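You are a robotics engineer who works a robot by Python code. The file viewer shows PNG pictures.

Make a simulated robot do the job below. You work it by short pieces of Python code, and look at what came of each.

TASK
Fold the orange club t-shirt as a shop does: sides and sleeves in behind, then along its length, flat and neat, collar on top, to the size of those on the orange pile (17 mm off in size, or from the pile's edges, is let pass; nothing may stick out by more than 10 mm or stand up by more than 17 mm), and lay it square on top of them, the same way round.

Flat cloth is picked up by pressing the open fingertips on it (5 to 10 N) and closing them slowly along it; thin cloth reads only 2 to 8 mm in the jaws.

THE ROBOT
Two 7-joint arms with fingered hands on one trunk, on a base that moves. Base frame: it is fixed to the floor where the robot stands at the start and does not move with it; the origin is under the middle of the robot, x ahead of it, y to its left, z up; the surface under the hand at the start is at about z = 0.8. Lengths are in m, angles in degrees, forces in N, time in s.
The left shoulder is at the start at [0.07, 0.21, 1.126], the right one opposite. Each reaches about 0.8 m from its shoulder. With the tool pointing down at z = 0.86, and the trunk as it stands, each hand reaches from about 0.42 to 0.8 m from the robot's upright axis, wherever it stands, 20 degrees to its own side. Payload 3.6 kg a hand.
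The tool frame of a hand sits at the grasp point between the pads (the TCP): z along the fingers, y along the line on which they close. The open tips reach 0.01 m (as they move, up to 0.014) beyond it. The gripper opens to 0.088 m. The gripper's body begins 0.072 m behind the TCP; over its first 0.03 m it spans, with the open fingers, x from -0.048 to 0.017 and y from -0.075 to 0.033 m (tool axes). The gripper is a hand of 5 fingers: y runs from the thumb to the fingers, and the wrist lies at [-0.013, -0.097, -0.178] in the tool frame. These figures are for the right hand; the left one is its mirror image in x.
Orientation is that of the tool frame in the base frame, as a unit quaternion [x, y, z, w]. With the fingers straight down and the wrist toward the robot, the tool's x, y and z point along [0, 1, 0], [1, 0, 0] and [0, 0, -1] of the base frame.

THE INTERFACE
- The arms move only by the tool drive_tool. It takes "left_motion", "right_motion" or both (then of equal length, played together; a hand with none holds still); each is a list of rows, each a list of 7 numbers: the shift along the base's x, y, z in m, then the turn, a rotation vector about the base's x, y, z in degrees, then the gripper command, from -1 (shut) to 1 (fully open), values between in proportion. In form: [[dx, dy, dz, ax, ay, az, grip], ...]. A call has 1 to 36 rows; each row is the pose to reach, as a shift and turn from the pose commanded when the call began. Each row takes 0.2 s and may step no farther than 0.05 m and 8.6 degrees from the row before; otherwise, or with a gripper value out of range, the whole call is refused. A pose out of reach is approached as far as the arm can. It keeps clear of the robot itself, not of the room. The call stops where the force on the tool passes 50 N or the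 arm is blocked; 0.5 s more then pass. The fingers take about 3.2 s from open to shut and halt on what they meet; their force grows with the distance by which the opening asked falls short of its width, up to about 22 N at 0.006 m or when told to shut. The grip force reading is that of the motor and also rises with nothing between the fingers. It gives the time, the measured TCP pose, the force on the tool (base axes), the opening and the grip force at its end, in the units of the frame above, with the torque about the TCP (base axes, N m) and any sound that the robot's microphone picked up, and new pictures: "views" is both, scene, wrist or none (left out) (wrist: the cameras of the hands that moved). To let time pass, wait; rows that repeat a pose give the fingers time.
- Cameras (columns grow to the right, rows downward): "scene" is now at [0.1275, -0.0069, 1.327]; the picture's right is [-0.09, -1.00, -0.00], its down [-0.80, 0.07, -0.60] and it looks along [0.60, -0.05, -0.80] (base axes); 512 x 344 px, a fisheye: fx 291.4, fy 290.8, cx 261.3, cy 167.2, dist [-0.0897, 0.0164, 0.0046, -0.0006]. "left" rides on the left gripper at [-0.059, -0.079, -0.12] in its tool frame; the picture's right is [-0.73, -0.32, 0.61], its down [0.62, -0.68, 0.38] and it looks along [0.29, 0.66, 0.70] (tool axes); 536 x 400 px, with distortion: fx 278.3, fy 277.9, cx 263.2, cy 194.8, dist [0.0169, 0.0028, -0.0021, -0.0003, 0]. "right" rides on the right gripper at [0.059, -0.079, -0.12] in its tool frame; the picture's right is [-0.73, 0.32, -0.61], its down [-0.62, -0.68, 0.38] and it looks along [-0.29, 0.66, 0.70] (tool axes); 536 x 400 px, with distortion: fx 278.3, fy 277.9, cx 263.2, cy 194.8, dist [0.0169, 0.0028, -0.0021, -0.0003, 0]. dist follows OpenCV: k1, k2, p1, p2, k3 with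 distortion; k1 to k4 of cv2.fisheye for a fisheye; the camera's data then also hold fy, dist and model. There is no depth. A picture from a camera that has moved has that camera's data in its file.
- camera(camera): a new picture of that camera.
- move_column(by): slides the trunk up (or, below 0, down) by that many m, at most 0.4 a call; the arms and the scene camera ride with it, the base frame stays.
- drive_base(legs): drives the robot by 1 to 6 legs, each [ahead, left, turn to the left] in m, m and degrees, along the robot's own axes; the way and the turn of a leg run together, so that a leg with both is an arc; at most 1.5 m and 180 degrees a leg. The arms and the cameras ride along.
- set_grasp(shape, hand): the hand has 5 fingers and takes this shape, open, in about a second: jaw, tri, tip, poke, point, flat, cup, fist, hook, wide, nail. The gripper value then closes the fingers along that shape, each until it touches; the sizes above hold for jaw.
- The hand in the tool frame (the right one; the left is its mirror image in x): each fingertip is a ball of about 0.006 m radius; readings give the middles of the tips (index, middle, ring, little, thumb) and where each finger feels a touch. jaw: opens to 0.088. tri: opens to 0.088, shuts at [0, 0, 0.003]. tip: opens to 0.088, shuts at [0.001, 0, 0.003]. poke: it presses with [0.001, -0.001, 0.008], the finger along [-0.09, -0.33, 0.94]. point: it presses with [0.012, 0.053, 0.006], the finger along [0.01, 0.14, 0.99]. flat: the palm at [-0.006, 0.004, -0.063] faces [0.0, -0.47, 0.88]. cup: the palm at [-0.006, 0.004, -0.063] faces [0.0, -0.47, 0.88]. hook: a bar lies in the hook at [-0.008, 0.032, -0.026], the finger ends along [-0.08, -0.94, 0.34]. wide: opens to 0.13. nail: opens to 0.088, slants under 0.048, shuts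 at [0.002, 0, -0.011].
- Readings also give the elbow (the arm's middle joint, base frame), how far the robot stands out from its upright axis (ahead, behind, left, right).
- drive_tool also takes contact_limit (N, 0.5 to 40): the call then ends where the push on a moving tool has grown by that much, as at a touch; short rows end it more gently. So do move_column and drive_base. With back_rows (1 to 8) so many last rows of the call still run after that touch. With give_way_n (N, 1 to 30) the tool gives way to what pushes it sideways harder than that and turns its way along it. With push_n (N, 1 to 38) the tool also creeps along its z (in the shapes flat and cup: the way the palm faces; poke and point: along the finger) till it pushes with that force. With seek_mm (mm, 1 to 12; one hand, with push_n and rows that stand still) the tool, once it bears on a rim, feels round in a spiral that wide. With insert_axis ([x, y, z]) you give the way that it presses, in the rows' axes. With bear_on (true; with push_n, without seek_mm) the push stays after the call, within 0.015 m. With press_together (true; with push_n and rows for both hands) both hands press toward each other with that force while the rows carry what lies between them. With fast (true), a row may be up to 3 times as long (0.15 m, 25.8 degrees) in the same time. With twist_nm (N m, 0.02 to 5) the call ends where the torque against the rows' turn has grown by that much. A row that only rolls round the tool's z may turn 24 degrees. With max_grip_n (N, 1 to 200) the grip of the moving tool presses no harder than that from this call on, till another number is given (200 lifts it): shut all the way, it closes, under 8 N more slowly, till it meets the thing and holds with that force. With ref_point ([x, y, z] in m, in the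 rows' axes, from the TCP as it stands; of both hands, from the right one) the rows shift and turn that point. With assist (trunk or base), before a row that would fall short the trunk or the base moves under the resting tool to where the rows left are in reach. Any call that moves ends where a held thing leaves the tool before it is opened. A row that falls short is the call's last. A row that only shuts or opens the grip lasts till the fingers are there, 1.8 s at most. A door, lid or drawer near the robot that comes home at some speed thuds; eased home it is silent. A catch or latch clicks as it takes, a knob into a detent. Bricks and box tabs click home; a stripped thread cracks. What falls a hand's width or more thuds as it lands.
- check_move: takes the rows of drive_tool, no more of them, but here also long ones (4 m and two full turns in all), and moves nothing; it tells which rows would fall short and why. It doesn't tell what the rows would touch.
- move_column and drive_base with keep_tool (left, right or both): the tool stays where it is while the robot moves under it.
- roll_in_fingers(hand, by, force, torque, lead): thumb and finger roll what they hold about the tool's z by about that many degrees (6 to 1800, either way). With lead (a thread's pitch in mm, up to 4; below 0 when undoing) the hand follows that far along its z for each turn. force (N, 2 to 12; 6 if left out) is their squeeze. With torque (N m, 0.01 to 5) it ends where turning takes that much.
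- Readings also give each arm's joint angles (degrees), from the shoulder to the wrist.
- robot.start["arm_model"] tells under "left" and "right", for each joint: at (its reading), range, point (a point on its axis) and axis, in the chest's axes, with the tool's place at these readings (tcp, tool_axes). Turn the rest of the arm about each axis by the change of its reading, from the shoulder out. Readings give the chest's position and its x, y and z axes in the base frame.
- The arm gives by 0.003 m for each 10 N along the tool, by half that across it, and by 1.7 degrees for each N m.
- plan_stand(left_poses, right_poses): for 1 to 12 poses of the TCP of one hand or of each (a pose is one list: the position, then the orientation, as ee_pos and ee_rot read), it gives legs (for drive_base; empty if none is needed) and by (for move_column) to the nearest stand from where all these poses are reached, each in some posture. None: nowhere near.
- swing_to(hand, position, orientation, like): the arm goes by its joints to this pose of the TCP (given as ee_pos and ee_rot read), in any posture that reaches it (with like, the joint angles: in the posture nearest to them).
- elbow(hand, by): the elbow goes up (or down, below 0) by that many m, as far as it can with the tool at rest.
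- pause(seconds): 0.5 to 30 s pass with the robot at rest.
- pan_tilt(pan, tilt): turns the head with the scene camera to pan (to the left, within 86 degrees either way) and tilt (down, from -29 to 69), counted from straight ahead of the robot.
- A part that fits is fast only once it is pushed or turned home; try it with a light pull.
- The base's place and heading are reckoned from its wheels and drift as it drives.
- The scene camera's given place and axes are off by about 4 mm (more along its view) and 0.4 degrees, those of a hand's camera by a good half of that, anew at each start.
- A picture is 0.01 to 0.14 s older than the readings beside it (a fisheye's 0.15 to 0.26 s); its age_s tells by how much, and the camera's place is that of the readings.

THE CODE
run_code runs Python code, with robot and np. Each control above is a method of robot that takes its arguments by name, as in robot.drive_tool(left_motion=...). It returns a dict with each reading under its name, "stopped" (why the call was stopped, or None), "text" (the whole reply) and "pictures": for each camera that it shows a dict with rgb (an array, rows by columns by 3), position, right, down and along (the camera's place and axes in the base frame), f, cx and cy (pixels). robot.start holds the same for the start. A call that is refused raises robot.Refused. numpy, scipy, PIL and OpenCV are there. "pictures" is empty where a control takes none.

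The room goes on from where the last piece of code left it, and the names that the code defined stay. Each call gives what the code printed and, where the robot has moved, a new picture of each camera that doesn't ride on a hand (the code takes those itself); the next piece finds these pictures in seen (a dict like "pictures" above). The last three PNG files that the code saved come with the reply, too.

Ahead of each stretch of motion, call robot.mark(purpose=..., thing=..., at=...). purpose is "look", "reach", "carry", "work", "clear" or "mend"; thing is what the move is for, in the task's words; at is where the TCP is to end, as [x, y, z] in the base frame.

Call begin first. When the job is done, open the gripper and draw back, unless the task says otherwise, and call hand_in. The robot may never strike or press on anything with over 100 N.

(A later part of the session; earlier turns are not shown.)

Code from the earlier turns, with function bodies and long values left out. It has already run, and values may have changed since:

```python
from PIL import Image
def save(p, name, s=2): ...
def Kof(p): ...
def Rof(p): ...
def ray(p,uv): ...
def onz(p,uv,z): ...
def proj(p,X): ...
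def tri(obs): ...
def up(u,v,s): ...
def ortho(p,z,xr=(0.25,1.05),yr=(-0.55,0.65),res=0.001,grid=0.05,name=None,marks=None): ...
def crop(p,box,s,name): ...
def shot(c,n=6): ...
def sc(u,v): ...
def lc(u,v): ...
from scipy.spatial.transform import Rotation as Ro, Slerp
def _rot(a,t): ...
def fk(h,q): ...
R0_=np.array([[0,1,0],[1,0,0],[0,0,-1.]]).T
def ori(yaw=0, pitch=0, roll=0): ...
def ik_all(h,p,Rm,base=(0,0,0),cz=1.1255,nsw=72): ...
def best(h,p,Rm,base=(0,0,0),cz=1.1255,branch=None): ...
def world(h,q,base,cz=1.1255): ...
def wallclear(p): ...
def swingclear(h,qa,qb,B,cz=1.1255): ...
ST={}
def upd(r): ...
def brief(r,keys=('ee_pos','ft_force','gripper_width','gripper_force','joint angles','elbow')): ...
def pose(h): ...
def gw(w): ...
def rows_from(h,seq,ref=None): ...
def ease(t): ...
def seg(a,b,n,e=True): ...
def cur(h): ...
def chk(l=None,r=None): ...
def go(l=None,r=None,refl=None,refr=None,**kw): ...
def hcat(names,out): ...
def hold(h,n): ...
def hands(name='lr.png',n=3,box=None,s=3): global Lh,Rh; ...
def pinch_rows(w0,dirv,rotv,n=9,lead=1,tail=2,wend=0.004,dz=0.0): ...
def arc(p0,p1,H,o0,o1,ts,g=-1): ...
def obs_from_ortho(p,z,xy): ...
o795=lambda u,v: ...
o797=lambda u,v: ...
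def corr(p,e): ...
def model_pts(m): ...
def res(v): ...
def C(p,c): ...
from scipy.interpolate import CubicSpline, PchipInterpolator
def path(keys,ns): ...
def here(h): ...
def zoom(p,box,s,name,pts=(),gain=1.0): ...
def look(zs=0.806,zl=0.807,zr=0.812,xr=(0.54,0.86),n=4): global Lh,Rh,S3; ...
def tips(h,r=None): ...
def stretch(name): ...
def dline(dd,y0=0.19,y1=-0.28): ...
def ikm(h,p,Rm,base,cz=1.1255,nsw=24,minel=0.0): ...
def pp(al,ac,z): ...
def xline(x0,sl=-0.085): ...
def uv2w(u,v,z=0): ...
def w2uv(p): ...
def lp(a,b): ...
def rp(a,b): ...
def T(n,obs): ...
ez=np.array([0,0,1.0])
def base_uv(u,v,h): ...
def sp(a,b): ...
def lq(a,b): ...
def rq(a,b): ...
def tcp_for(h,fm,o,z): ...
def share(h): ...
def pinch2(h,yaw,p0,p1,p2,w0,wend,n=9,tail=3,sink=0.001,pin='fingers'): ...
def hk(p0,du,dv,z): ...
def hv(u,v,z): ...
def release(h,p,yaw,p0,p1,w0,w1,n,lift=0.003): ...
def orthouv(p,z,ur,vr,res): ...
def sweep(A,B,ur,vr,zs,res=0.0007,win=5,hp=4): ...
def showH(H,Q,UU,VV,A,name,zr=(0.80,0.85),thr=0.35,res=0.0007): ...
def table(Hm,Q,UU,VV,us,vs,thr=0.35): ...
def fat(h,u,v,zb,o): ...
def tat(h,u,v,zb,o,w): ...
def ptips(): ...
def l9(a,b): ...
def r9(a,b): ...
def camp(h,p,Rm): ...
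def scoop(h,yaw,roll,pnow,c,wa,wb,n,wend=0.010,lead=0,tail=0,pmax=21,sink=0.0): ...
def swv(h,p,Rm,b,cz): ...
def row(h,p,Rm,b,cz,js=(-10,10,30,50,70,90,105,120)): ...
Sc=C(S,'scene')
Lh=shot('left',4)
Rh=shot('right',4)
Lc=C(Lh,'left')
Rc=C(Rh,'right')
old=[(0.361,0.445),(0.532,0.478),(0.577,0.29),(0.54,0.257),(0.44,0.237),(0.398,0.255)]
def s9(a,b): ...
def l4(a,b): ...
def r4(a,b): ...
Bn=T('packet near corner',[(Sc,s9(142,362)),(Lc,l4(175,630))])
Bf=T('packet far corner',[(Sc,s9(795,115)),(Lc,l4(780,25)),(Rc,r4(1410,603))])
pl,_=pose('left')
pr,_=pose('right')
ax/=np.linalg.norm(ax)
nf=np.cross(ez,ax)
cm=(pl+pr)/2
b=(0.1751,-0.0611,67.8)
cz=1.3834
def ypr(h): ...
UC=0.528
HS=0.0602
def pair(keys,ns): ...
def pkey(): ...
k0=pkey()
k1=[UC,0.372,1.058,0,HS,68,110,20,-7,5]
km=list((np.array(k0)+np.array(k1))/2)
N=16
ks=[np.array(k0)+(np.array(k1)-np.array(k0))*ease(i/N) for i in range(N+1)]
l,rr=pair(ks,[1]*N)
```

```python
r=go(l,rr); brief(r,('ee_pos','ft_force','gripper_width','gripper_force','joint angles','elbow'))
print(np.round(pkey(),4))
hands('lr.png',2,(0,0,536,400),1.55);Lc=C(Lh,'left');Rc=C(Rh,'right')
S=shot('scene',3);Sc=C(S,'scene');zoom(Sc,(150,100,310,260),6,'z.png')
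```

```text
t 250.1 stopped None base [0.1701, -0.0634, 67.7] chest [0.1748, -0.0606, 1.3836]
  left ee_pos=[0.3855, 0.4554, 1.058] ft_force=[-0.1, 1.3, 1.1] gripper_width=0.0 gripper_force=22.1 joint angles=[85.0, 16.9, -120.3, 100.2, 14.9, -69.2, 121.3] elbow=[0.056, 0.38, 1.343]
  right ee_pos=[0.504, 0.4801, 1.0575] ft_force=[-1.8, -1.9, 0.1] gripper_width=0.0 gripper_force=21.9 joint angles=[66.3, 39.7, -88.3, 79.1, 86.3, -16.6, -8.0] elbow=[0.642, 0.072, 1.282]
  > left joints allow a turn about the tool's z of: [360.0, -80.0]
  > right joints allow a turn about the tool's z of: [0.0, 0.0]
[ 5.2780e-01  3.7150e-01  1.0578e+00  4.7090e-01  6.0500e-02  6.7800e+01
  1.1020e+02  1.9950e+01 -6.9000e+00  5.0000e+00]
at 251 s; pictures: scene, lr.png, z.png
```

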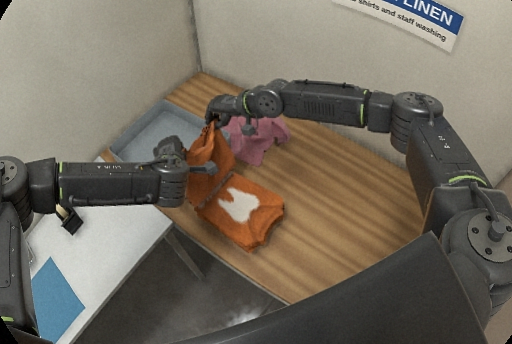

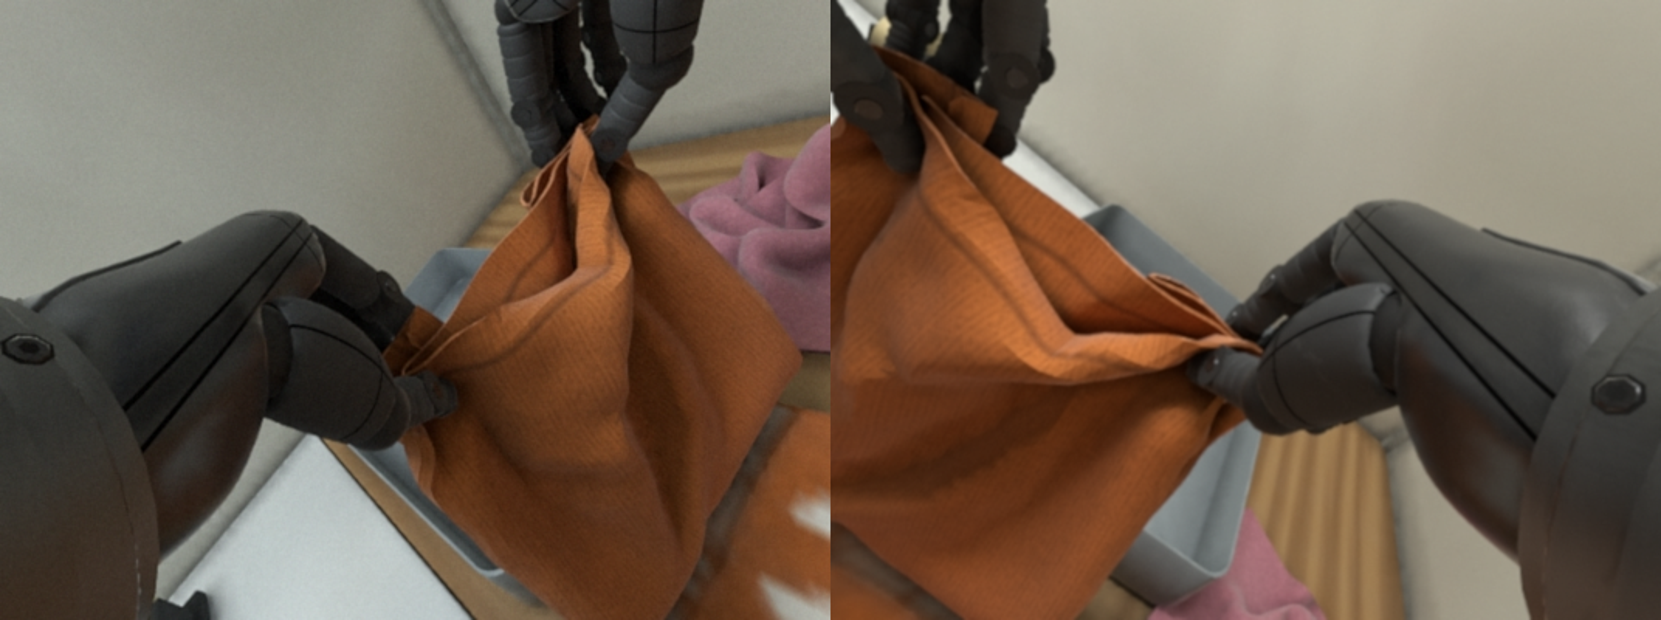

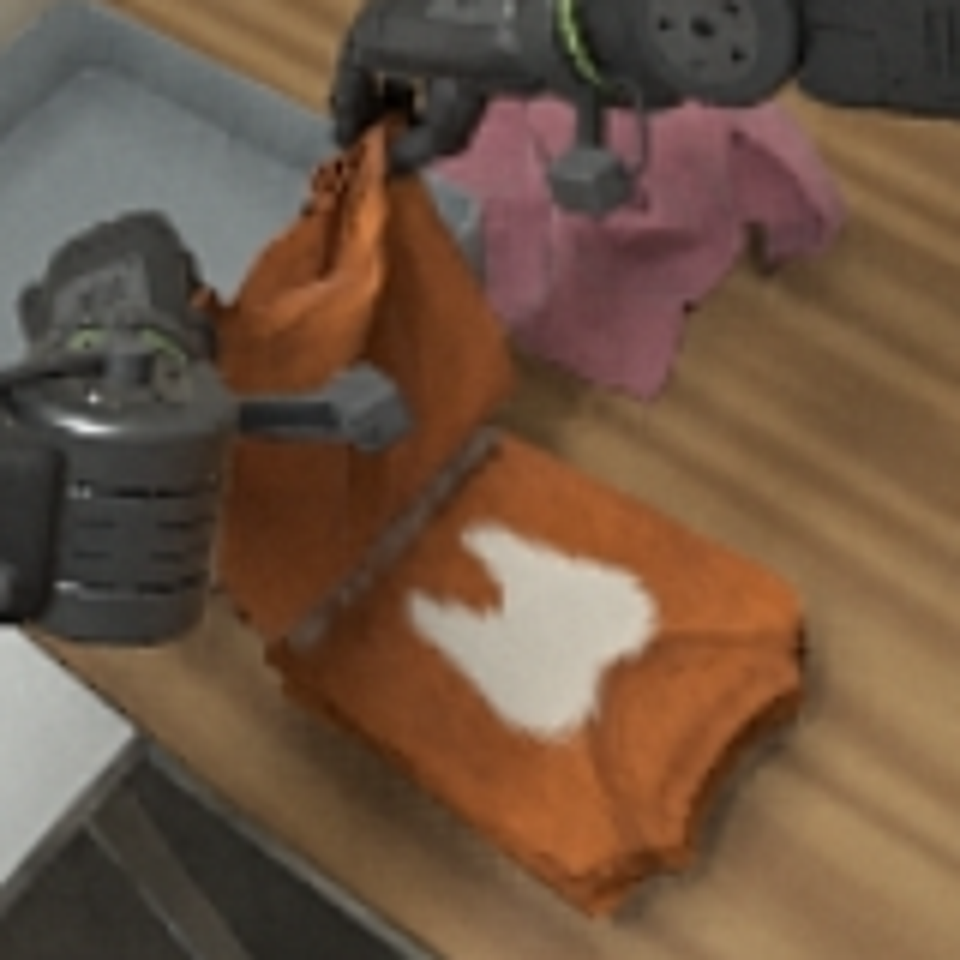

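```python
def s6(a,b): return (150+(a+0.5)/6-0.5,100+(b+0.5)/6-0.5)
def l15(a,b): return ((a+0.5)/1.55-0.5,(b+0.5)/1.55-0.5)
def r15(a,b): return ((a-831+0.5)/1.55-0.5,(b+0.5)/1.55-0.5)
T('far corner',[(Sc,s6(515,378)),(Lc,l15(802,362))])
T('mid',[(Sc,s6(385,520)),(Lc,l15(706,525))])
for z in (0.88,0.89,0.90):
    print(z,[np.round(w2uv(np.ravel(onz(Sc,s6(*q),z))),4) for q in ((268,642),(385,520),(480,425),(515,378))])
    print('  L',[np.round(w2uv(np.ravel(onz(Lc,l15(*q),z))),4) for q in ((665,615),(706,525),(770,420),(802,362))])
    print('  R',[np.round(w2uv(np.ravel(onz(Rc,r15(*q),z))),4) for q in ((832,520),(880,560),(945,615))])
```

```text
far corner [0.5371 0.4491 0.8951] uv [0.6147 0.3351] [0.0023, 0.0023]
mid [0.4303 0.4208 0.9194] uv [0.5044 0.3283] [0.0041, 0.0041]
0.88 [array([0.439 , 0.3484]), array([0.5228, 0.3452]), array([0.5924, 0.3414]), array([0.625 , 0.3445])]
  L [array([0.4625, 0.3442]), array([0.5116, 0.345 ]), array([0.5807, 0.34  ]), array([0.6223, 0.3385])]
  R [array([0.5012, 0.3442]), array([0.5292, 0.3416]), array([0.5682, 0.3379])]
0.89 [array([0.4363, 0.3434]), array([0.5189, 0.3402]), array([0.5875, 0.3364]), array([0.6196, 0.3395])]
  L [array([0.4617, 0.3407]), array([0.509 , 0.3414]), array([0.5756, 0.3367]), array([0.6157, 0.3353])]
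  R [array([0.5031, 0.3407]), array([0.5301, 0.3381]), array([0.5676, 0.3346])]
0.9 [array([0.4336, 0.3383]), array([0.515 , 0.3352]), array([0.5826, 0.3315]), array([0.6143, 0.3345])]
  L [array([0.461 , 0.3372]), array([0.5064, 0.3379]), array([0.5705, 0.3333]), array([0.6091, 0.332 ])]
  R [array([0.505 , 0.3372]), array([0.531 , 0.3347]), array([0.5671, 0.3313])]
at 251 s; pictures: none, as the robot has not moved
```

```python
k0=pkey()
keys=[k0,
 [UC,0.390,1.035,0.3,HS,68,110,24,-7,5],
 [UC,0.392,1.013,0,HS,67,110,26,-7,5],
 [UC,0.360,1.007,0,HS,66,110,27,-7,5],
 [UC,0.320,0.995,0,HS,65,110,28,-7,5],
 [UC,0.280,0.965,0,HS,64,110,30,-7,5]]
l,rr=pair(keys,[3,3,3,3,4])
print(chk(l,rr))
```

```text
every row is in reach
left fingertips at the last pose, as now bent (base frame): [[0.414, 0.373, 0.966], [0.4, 0.38, 0.964], [0.384, 0.378, 0.963], [0.369, 0.379, 0.97], [0.403, 0.362, 0.961]]
right fingertips at the last pose, as now bent (base frame): [[0.513, 0.4, 0.968], [0.529, 0.397, 0.964], [0.543, 0.397, 0.964], [0.557, 0.399, 0.972], [0.514, 0.386, 0.966]]
at 251 s; pictures: scene
```

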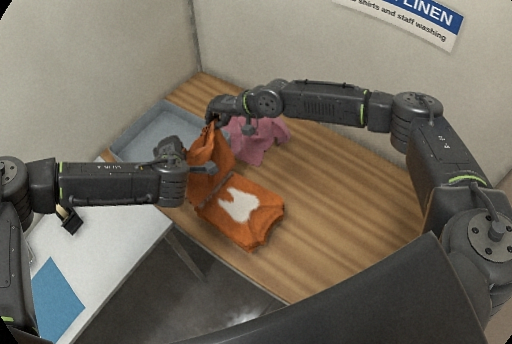

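```python
r=go(l[:12],rr[:12]); brief(r,('ee_pos','ft_force','gripper_width','joint angles','elbow'))
print(np.round(pkey(),4))
hands('lr.png',2,(0,0,536,400),1.55);Lc=C(Lh,'left');Rc=C(Rh,'right')
S=shot('scene',4);Sc=C(S,'scene');zoom(Sc,(150,100,310,260),6,'z.png')
ortho(Sc,0.858,(0.30,0.65),(0.18,0.55),0.0004,0.025,'o.png',marks=[old])
```

```text
t 254.1 stopped None base [0.1701, -0.0634, 67.7] chest [0.1748, -0.0615, 1.3838]
  left ee_pos=[0.3965, 0.4059, 0.9956] ft_force=[-0.3, 1.7, 1.0] gripper_width=0.0 joint angles=[67.8, 13.1, -118.4, 95.6, -6.7, -78.3, 123.8] elbow=[0.067, 0.353, 1.256]
  right ee_pos=[0.5143, 0.4281, 0.9952] ft_force=[-1.8, -0.9, 0.7] gripper_width=0.0 joint angles=[42.7, 43.9, -69.9, 81.8, 104.2, -9.1, -42.8] elbow=[0.636, 0.006, 1.214]
  > left joints allow a turn about the tool's z of: [350.0, -10.0]
  > right joints allow a turn about the tool's z of: [0.0, -140.0]
[ 5.283e-01  3.197e-01  9.954e-01 -6.307e-01  5.990e-02  6.530e+01
  1.098e+02  2.815e+01 -6.900e+00  4.800e+00]
at 254 s; pictures: scene, lr.png, z.png, o.png
```

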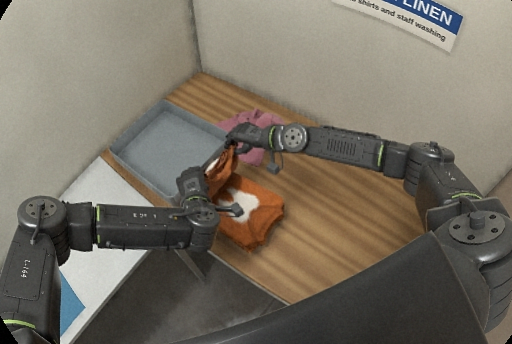

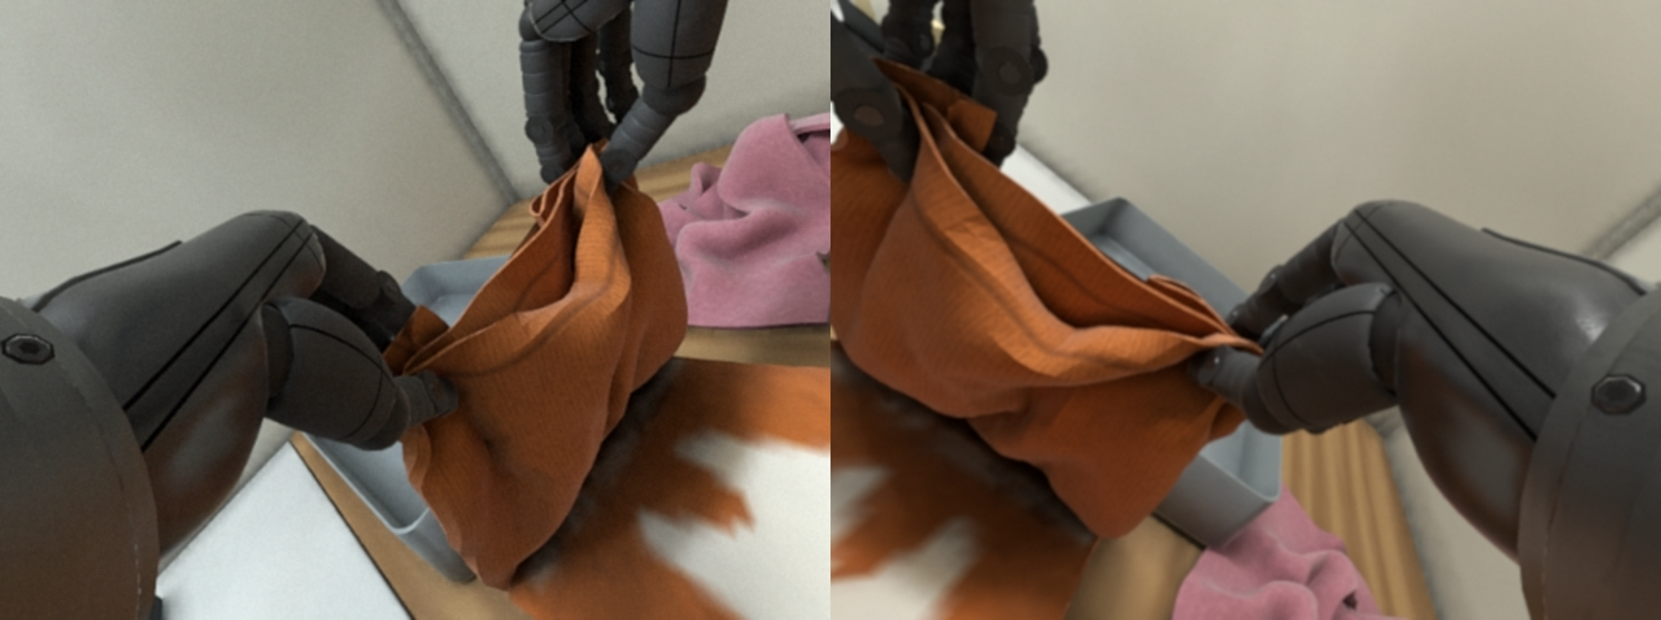

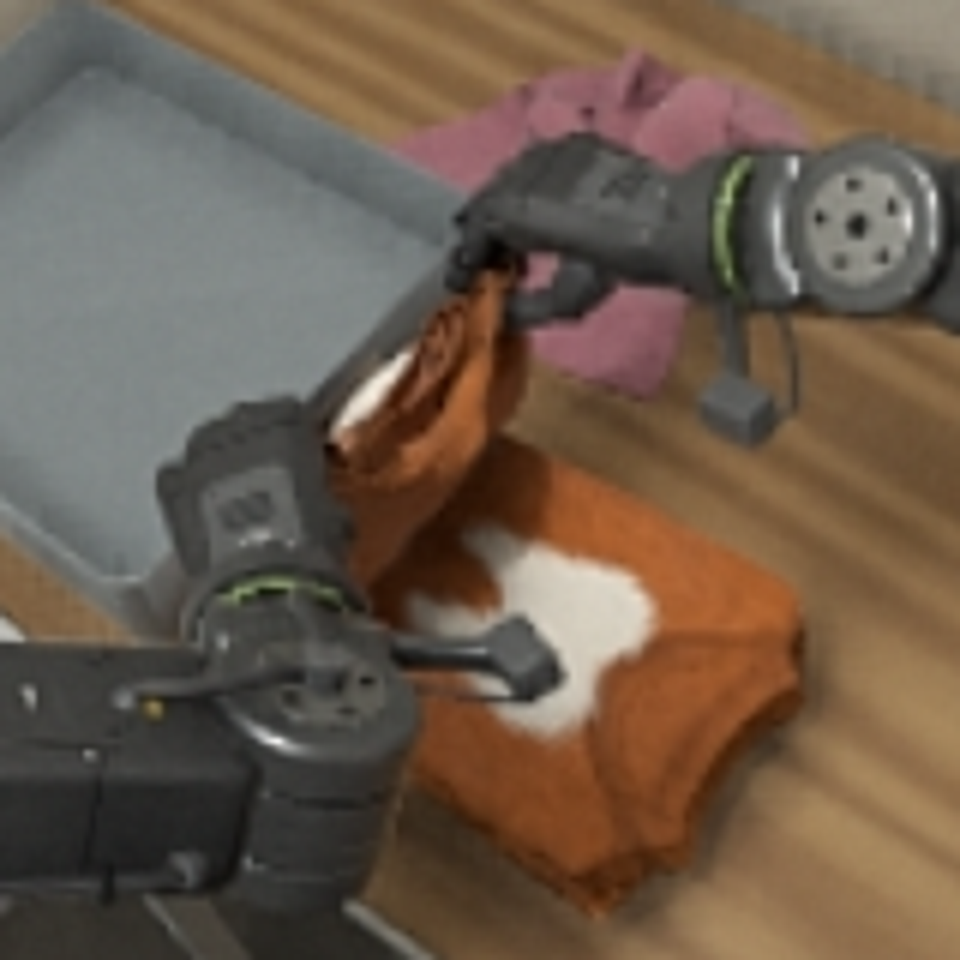

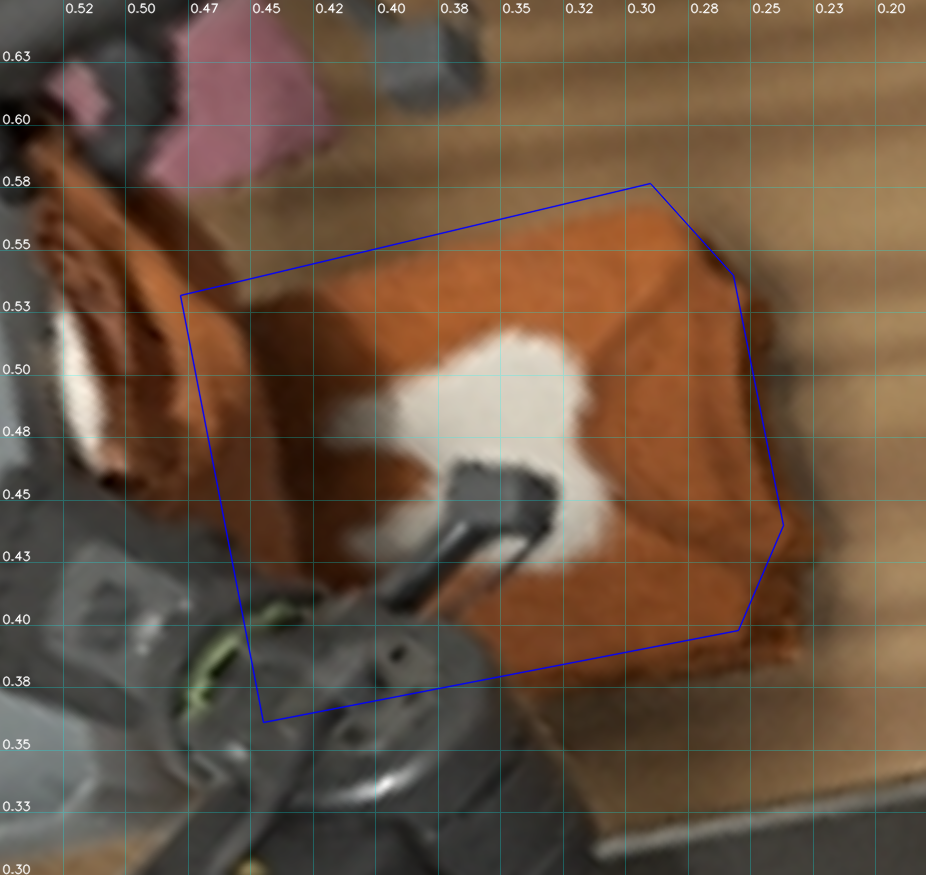

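```python
k0=pkey()
keys=[k0,
 [UC,0.280,0.966,0,HS,64,110,30,-7,5],
 [UC,0.243,0.932,0,HS,64,110,32,-7,5],
 [UC,0.218,0.905,0,HS,64,110,34,-7,5]]
l,rr=pair(keys,[4,4,4])
print(chk(l,rr))
keys2=keys+[[UC,0.192,0.878,0,HS,64,110,36,-7,5]]
print(chk(*pair(keys2,[4,4,4,3])))
```

```text
every row is in reach
left fingertips at the last pose, as now bent (base frame): [[0.426, 0.311, 0.906], [0.411, 0.319, 0.904], [0.396, 0.317, 0.902], [0.38, 0.317, 0.909], [0.415, 0.301, 0.9]]
right fingertips at the last pose, as now bent (base frame): [[0.525, 0.34, 0.908], [0.541, 0.338, 0.904], [0.555, 0.337, 0.903], [0.569, 0.338, 0.912], [0.526, 0.326, 0.906]]
every row is in reach
left fingertips at the last pose, as now bent (base frame): [[0.431, 0.286, 0.88], [0.416, 0.293, 0.878], [0.401, 0.292, 0.875], [0.385, 0.291, 0.882], [0.42, 0.276, 0.873]]
right fingertips at the last pose, as now bent (base frame): [[0.53, 0.315, 0.882], [0.546, 0.312, 0.877], [0.56, 0.312, 0.876], [0.574, 0.313, 0.884], [0.531, 0.301, 0.878]]
at 254 s; pictures: scene
```

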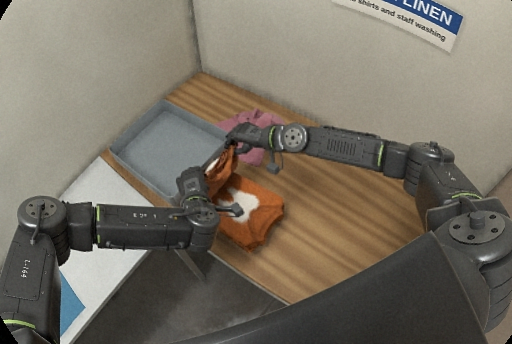

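```python
r=go(l,rr); brief(r,('ee_pos','ft_force','gripper_width','joint angles','elbow'))
print(np.round(pkey(),4))
hands('lr.png',2,(0,0,536,400),1.55);Lc=C(Lh,'left');Rc=C(Rh,'right')
S=shot('scene',6);Sc=C(S,'scene');zoom(Sc,(170,130,310,270),7,'z.png')
ortho(Sc,0.862,(0.30,0.65),(0.18,0.55),0.0004,0.025,'o.png',marks=[old])
```

```text
t 257.2 stopped None base [0.1701, -0.0634, 67.7] chest [0.1745, -0.0628, 1.3837]
  left ee_pos=[0.4157, 0.3057, 0.9048] ft_force=[-0.2, 1.6, 2.2] gripper_width=0.0 joint angles=[32.4, 6.3, -99.4, 78.1, -41.6, -76.1, 114.7] elbow=[0.06, 0.23, 1.121]
  right ee_pos=[0.5332, 0.329, 0.9055] ft_force=[-2.4, -1.0, 0.8] gripper_width=0.0 joint angles=[5.7, 34.3, -27.7, 76.3, 125.2, -27.3, -94.5] elbow=[0.563, -0.092, 1.127]
  > left joints allow a turn about the tool's z of: [130.0, -30.0]
  > right joints allow a turn about the tool's z of: [70.0, -150.0]
[ 5.274e-01  2.182e-01  9.052e-01 -8.710e-02  5.990e-02  6.390e+01
  1.100e+02  3.390e+01 -7.100e+00  5.100e+00]
at 257 s; pictures: scene, lr.png, z.png, o.png
```

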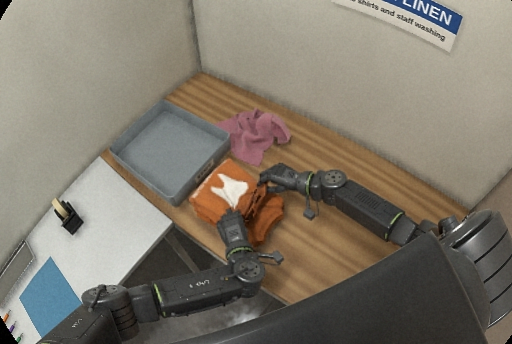

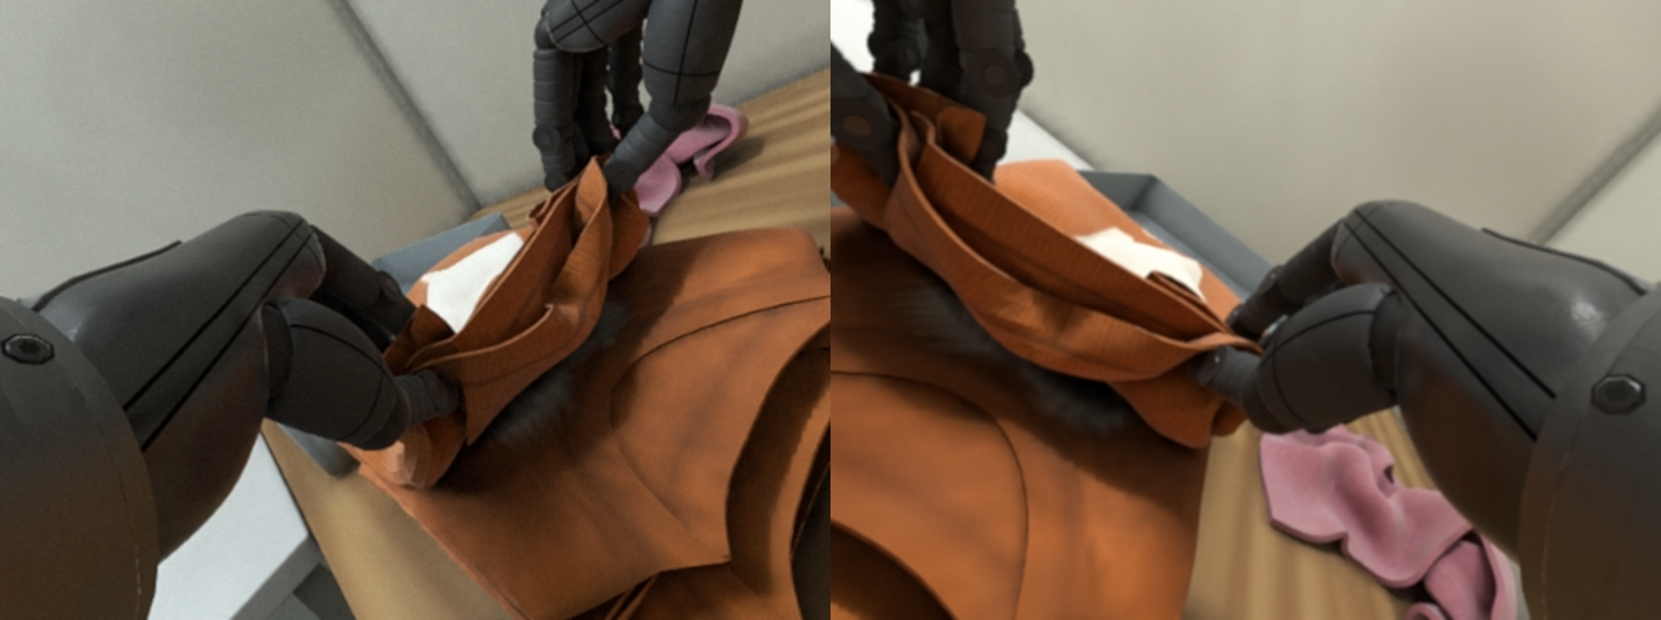

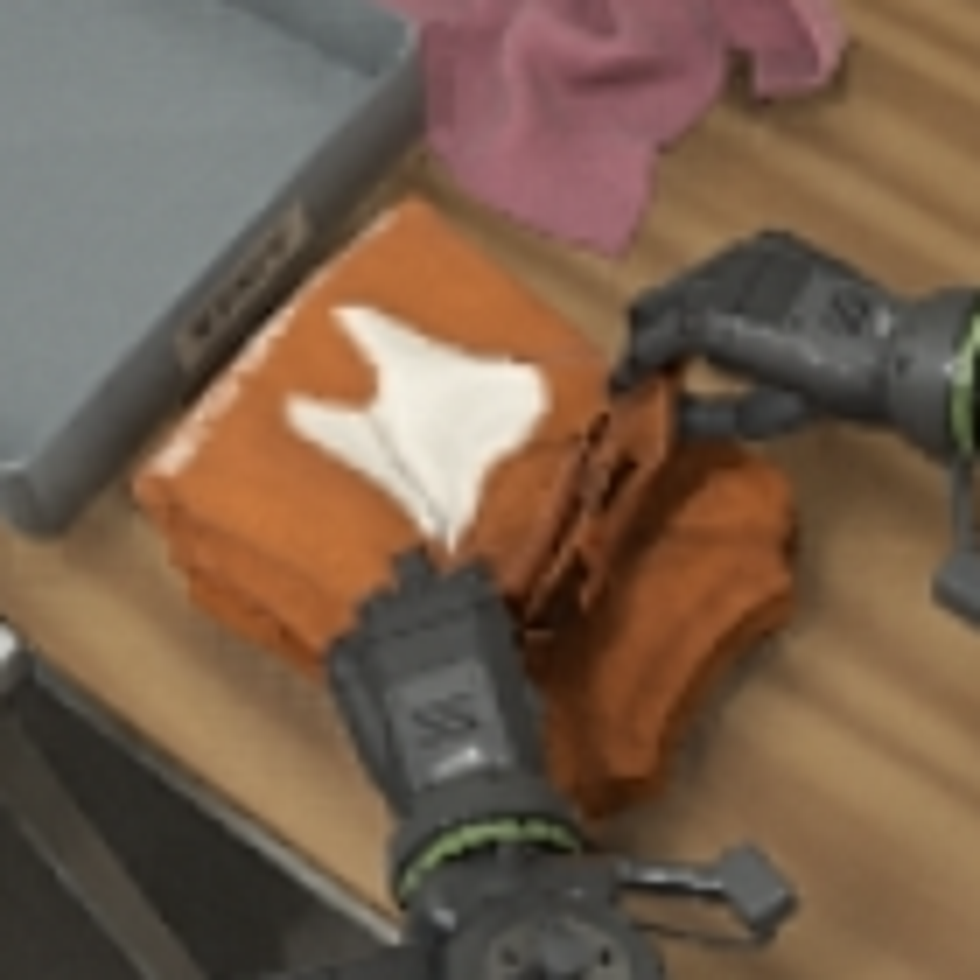

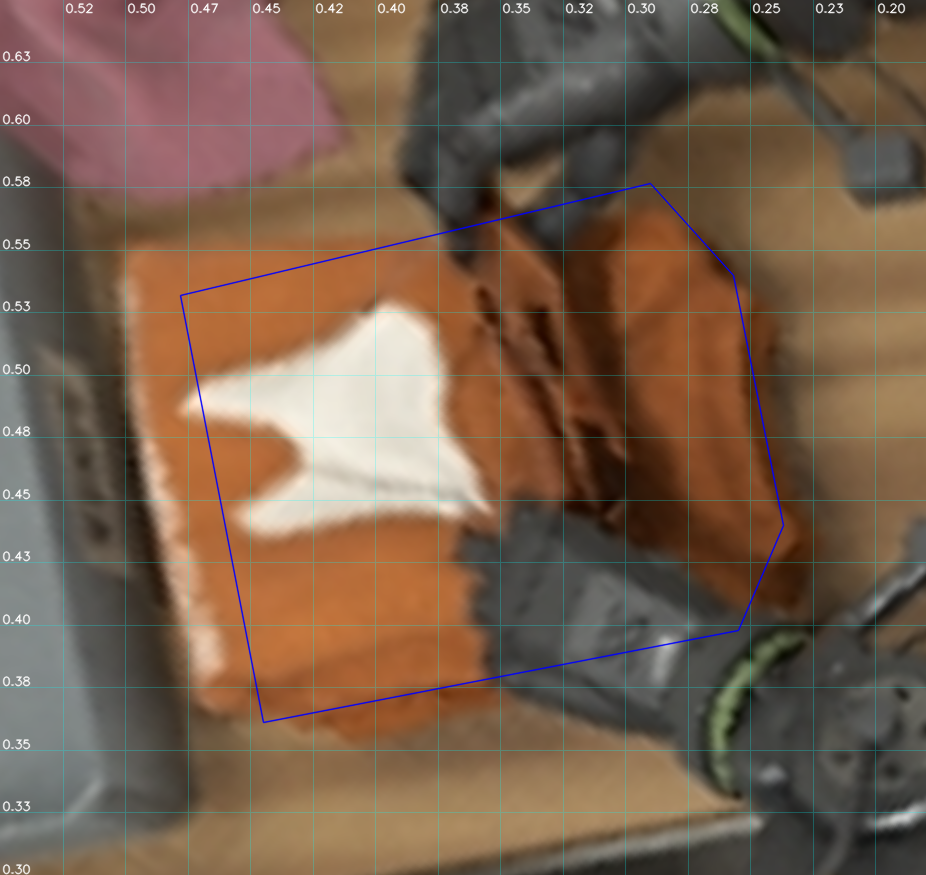

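```python
Lh=shot('left',4);Rh=shot('right',4);Lc=C(Lh,'left');Rc=C(Rh,'right')
def s7(a,b): return (170+(a+0.5)/7-0.5,130+(b+0.5)/7-0.5)
a=Image.fromarray(Lh['rgb']).crop((230,110,390,240)).resize((800,650),Image.BICUBIC);b=Image.fromarray(Rh['rgb']).crop((100,80,280,210)).resize((900,650),Image.BICUBIC)
o=Image.new('RGB',(1700,650));o.paste(a,(0,0));o.paste(b,(800,0));o.save('lr.png')
T('near root',[(Sc,s7(287,402)),(Rc,r15(1115,228))])
T('far root',[(Sc,s7(333,310)),(Rc,r15(1200,266))])
T('far root L',[(Sc,s7(333,310)),(Lc,l15(515,233))])
T('near corner',[(Sc,s7(150,470)),(Rc,r15(1060,160))])
for z in (0.865,0.875,0.885):
    print(z,[np.round(w2uv(np.ravel(onz(Sc,s7(*q),z))),4) for q in ((137,485),(260,335),(412,197),(610,355),(320,590))])
```

```text
near root [0.4279 0.4324 0.8942] uv [0.5043 0.3401] [0.0056, 0.0056]
far root [0.4735 0.4541 0.9015] uv [0.5533 0.3525] [0.0011, 0.0011]
far root L [0.5077 0.4463 0.8885] uv [0.5853 0.3381] [0.0344, 0.0344]
near corner [0.3676 0.4431 0.9005] uv [0.4473 0.3625] [0.0041, 0.0041]
0.865 [array([0.453 , 0.3844]), array([0.5402, 0.3895]), array([0.6357, 0.3808]), array([0.6175, 0.2604]), array([0.461 , 0.2913])]
0.875 [array([0.4502, 0.379 ]), array([0.5361, 0.3839]), array([0.6303, 0.3754]), array([0.6124, 0.2567]), array([0.4581, 0.2871])]
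0.885 [array([0.4473, 0.3735]), array([0.532 , 0.3784]), array([0.6249, 0.37  ]), array([0.6072, 0.2529]), array([0.4551, 0.283 ])]
at 257 s; pictures: lr.png
```

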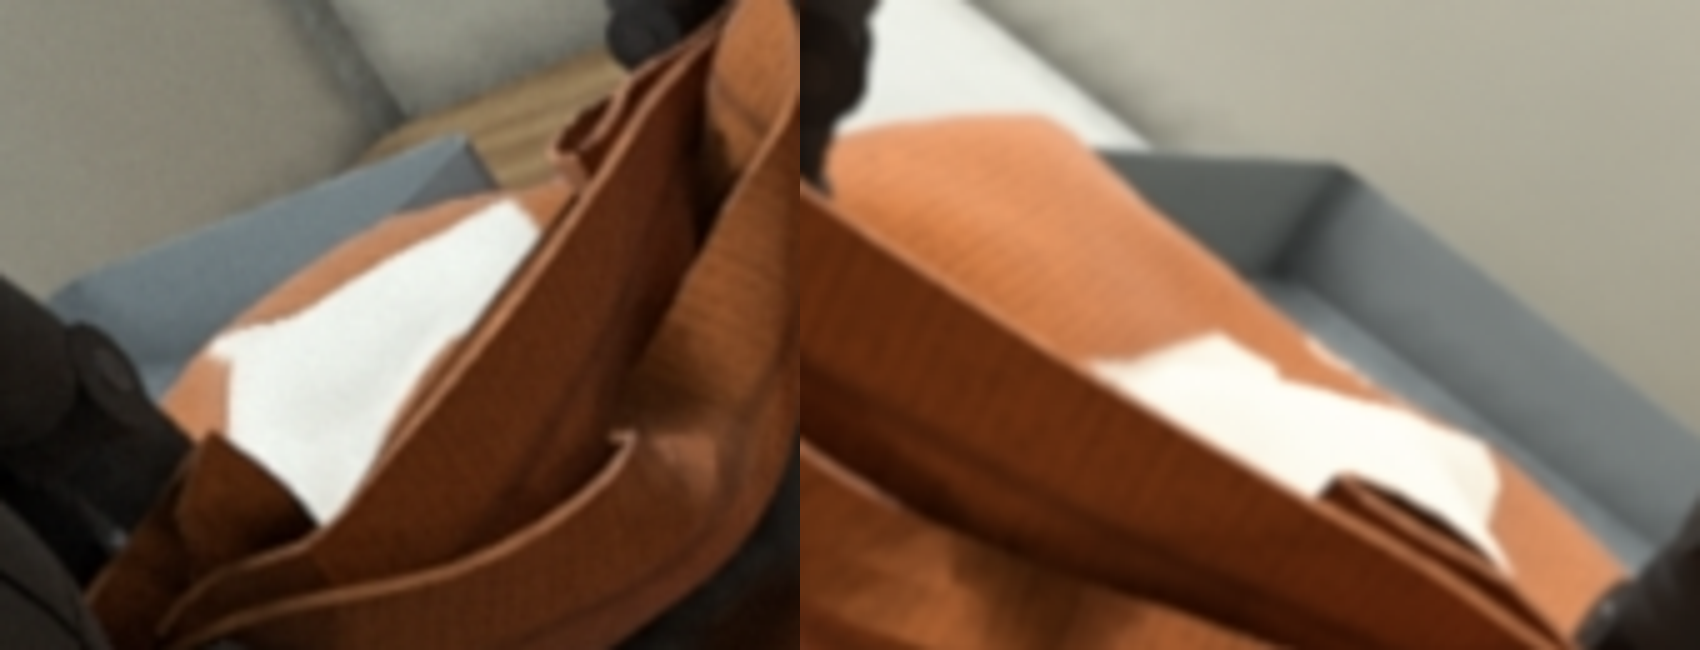

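```python
k0=pkey()
keys=[k0,
 [UC-0.001,0.199,0.897,0,HS,65,110,35,-7,5],
 [UC-0.001,0.191,0.876,0,HS,66,110,36,-7,5]]
l,rr=pair(keys,[3,4])
print(chk(l,rr))
r=go(l,rr); brief(r,('ee_pos','ft_force','gripper_width','joint angles','elbow'))
print(np.round(pkey(),4))
hands('lr.png',3,(0,0,536,400),1.55);Lc=C(Lh,'left');Rc=C(Rh,'right')
S=shot('scene',6);Sc=C(S,'scene');zoom(Sc,(170,130,310,270),7,'z.png')
ortho(Sc,0.878,(0.30,0.65),(0.18,0.55),0.0004,0.025,'o.png',marks=[old])
```

```text
every row is in reach
left fingertips at the last pose, as now bent (base frame): [[0.431, 0.286, 0.879], [0.415, 0.292, 0.876], [0.4, 0.29, 0.873], [0.384, 0.289, 0.88], [0.42, 0.274, 0.871]]
right fingertips at the last pose, as now bent (base frame): [[0.53, 0.314, 0.879], [0.546, 0.311, 0.875], [0.56, 0.311, 0.874], [0.574, 0.311, 0.882], [0.531, 0.299, 0.876]]
t 259.3 stopped None base [0.1701, -0.0634, 67.7] chest [0.1729, -0.0652, 1.3835]
  left ee_pos=[0.4202, 0.2772, 0.8799] ft_force=[-0.1, 0.9, 11.5] gripper_width=0.0 joint angles=[20.2, 0.9, -89.4, 67.7, -57.2, -72.0, 115.4] elbow=[0.066, 0.169, 1.095]
  right ee_pos=[0.5378, 0.3016, 0.8792] ft_force=[-2.0, -1.0, 7.2] gripper_width=0.0 joint angles=[1.4, 29.9, -20.2, 70.2, 129.4, -35.0, -106.1] elbow=[0.539, -0.102, 1.113]
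  > left joints allow a turn about the tool's z of: [130.0, -20.0]
  > right joints allow a turn about the tool's z of: [80.0, -130.0]
[ 5.264e-01  1.899e-01  8.796e-01  4.184e-01  6.010e-02  6.570e+01
  1.101e+02  3.630e+01 -7.100e+00  4.900e+00]
at 259 s; pictures: scene, lr.png, z.png, o.png
```

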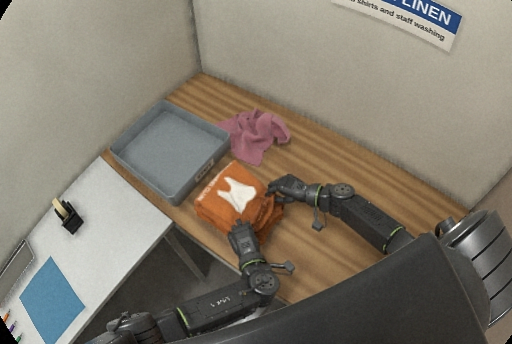

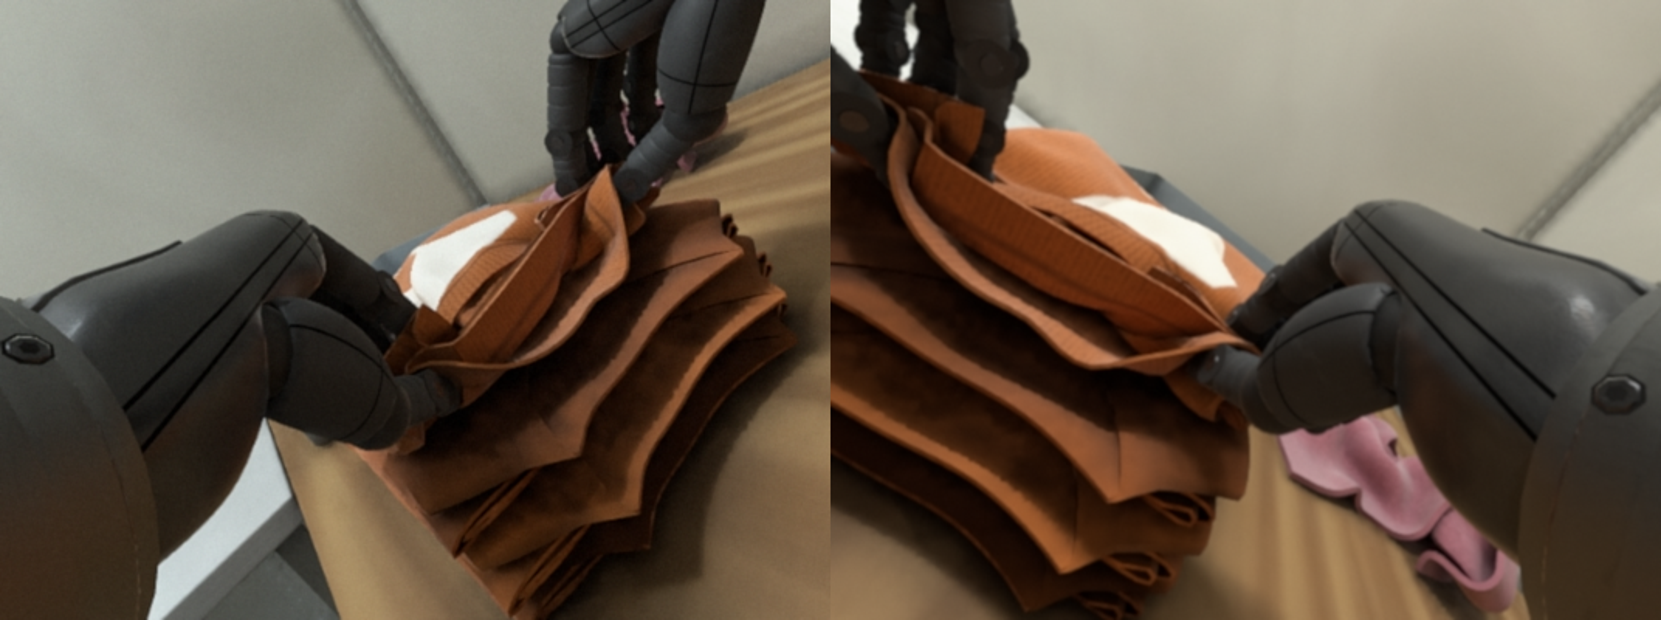

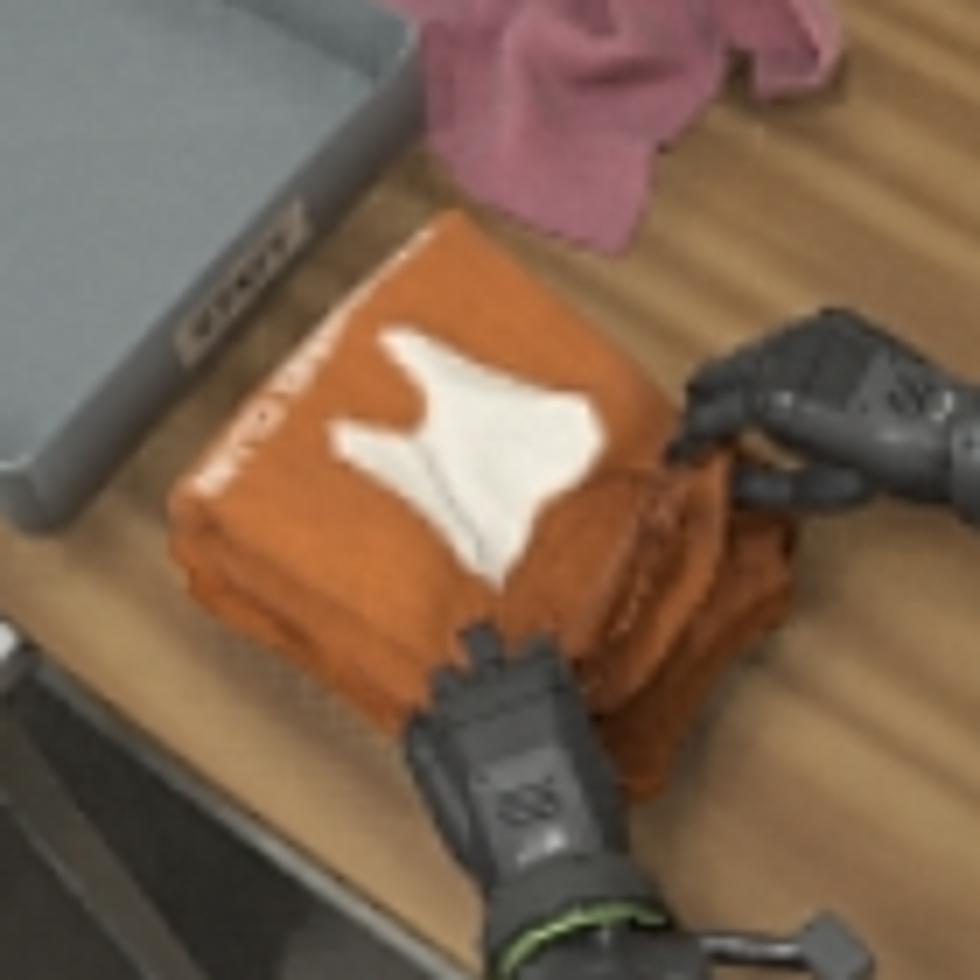

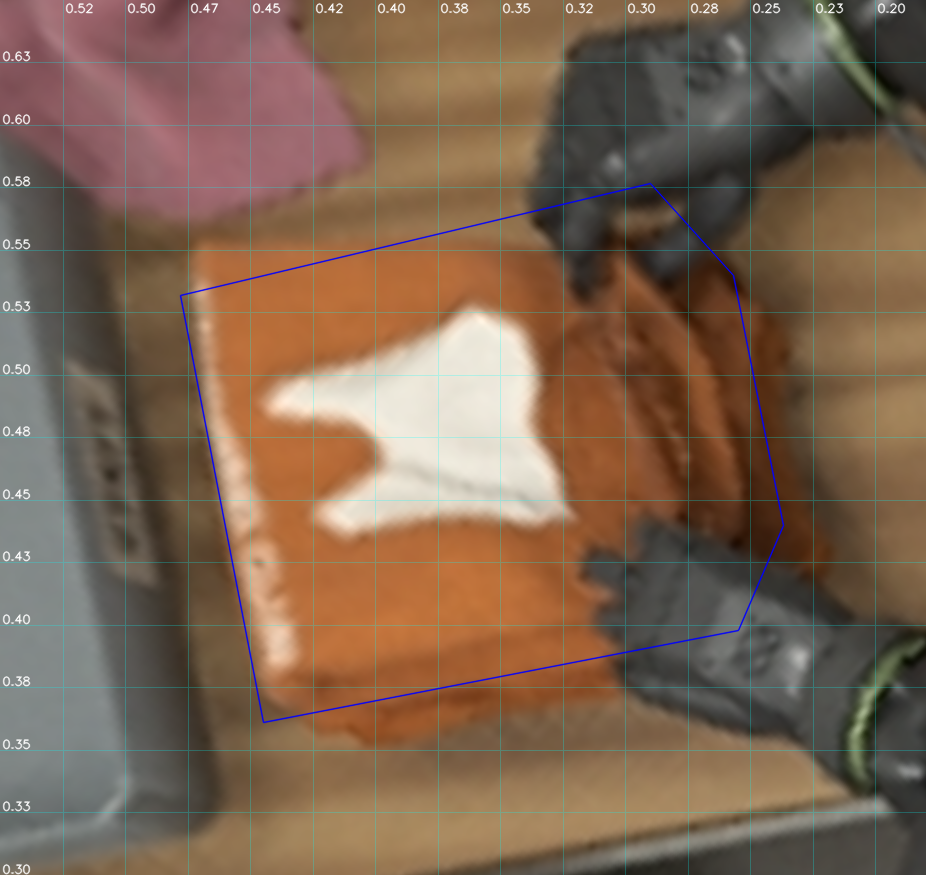

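```python
print('pile')
for z in (0.845,0.855,0.865):
    print(z,[np.round(w2uv(np.ravel(onz(Sc,q,z))),4) for q in (s6(490,428),s6(268,655),s9(85,528))])
print('packet')
for z in (0.875,0.885,0.895):
    print(z,[np.round(w2uv(np.ravel(onz(Sc,s7(*q),z))),4) for q in ((455,210),(170,500),(600,345),(680,430),(215,535),(400,650),(215,595),(400,715))])
Lh=shot('left',4);Rh=shot('right',4);Lc=C(Lh,'left');Rc=C(Rh,'right')
T('far root',[(Sc,s7(380,332)),(Rc,r15(1222,238))])
T('near root',[(Sc,s7(330,428)),(Rc,r15(1112,196))])
T('logo far top',[(Sc,s7(585,398)),(Lc,l15(512,213))])
T('pile near tip',[(Lc,l15(582,455)),(Rc,r15(835,275))])
T('pile far tip',[(Lc,l15(742,252)),(Rc,r15(1112,500))])
T('pile far sh',[(Lc,l15(718,203)),(Rc,r15(1243,497))])
T('2nd far tip',[(Lc,l15(783,290)),(Rc,r15(1058,572))])
T('3rd far tip',[(Lc,l15(795,337)),(Rc,r15(1025,610))])
ptips()
```

```text
pile
0.845 [array([0.6107, 0.3518]), array([0.4422, 0.3598]), array([0.4431, 0.3616])]
0.855 [array([0.6057, 0.3469]), array([0.4396, 0.3548]), array([0.4404, 0.3566])]
0.865 [array([0.6008, 0.3419]), array([0.4369, 0.3498]), array([0.4377, 0.3515])]
packet
0.875 [array([0.635 , 0.3546]), array([0.4524, 0.3621]), array([0.6135, 0.2619]), array([0.5983, 0.2116]), array([0.4512, 0.3363]), array([0.4552, 0.2446]), array([0.4306, 0.3189]), array([0.4334, 0.2279])]
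0.885 [array([0.6295, 0.3494]), array([0.4495, 0.3568]), array([0.6084, 0.2581]), array([0.5933, 0.2084]), array([0.4483, 0.3314]), array([0.4522, 0.2409]), array([0.428 , 0.3142]), array([0.4307, 0.2245])]
0.895 [array([0.624 , 0.3442]), array([0.4466, 0.3515]), array([0.6032, 0.2542]), array([0.5883, 0.2053]), array([0.4454, 0.3265]), array([0.4493, 0.2373]), array([0.4254, 0.3096]), array([0.4281, 0.2211])]
far root [0.4788 0.4297 0.9039] uv [0.5537 0.3275] [0.0005, 0.0005]
near root [0.4269 0.4067 0.8909] uv [0.4983 0.3151] [0.0129, 0.0129]
logo far top [0.5193 0.3539 0.8946] uv [0.5786 0.2453] [0.0009, 0.0009]
pile near tip [0.4395 0.2455 0.8492] uv [0.4791 0.1546] [0.0052, 0.0052]
pile far tip [0.5321 0.254  0.8524] uv [0.5716 0.1448] [0.0004, 0.0004]
pile far sh [0.5649 0.2861 0.8571] uv [0.61   0.1698] [0.0021, 0.0021]
2nd far tip [0.5331 0.247  0.8342] uv [0.5712 0.1377] [0.0009, 0.0009]
3rd far tip [0.5331 0.2516 0.8124] uv [0.5721 0.1422] [0.0007, 0.0007]
left [[0.4788, 0.1948, 0.8821], [0.4646, 0.2046, 0.881], [0.4497, 0.2044, 0.8769], [0.4336, 0.2068, 0.884], [0.4661, 0.1847, 0.875]]
right [[0.5805, 0.2024, 0.8824], [0.5946, 0.1973, 0.8783], [0.6094, 0.1938, 0.8772], [0.6233, 0.1921, 0.8852], [0.5787, 0.1874, 0.8794]]
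at 259 s; pictures: none, as the robot has not moved
```

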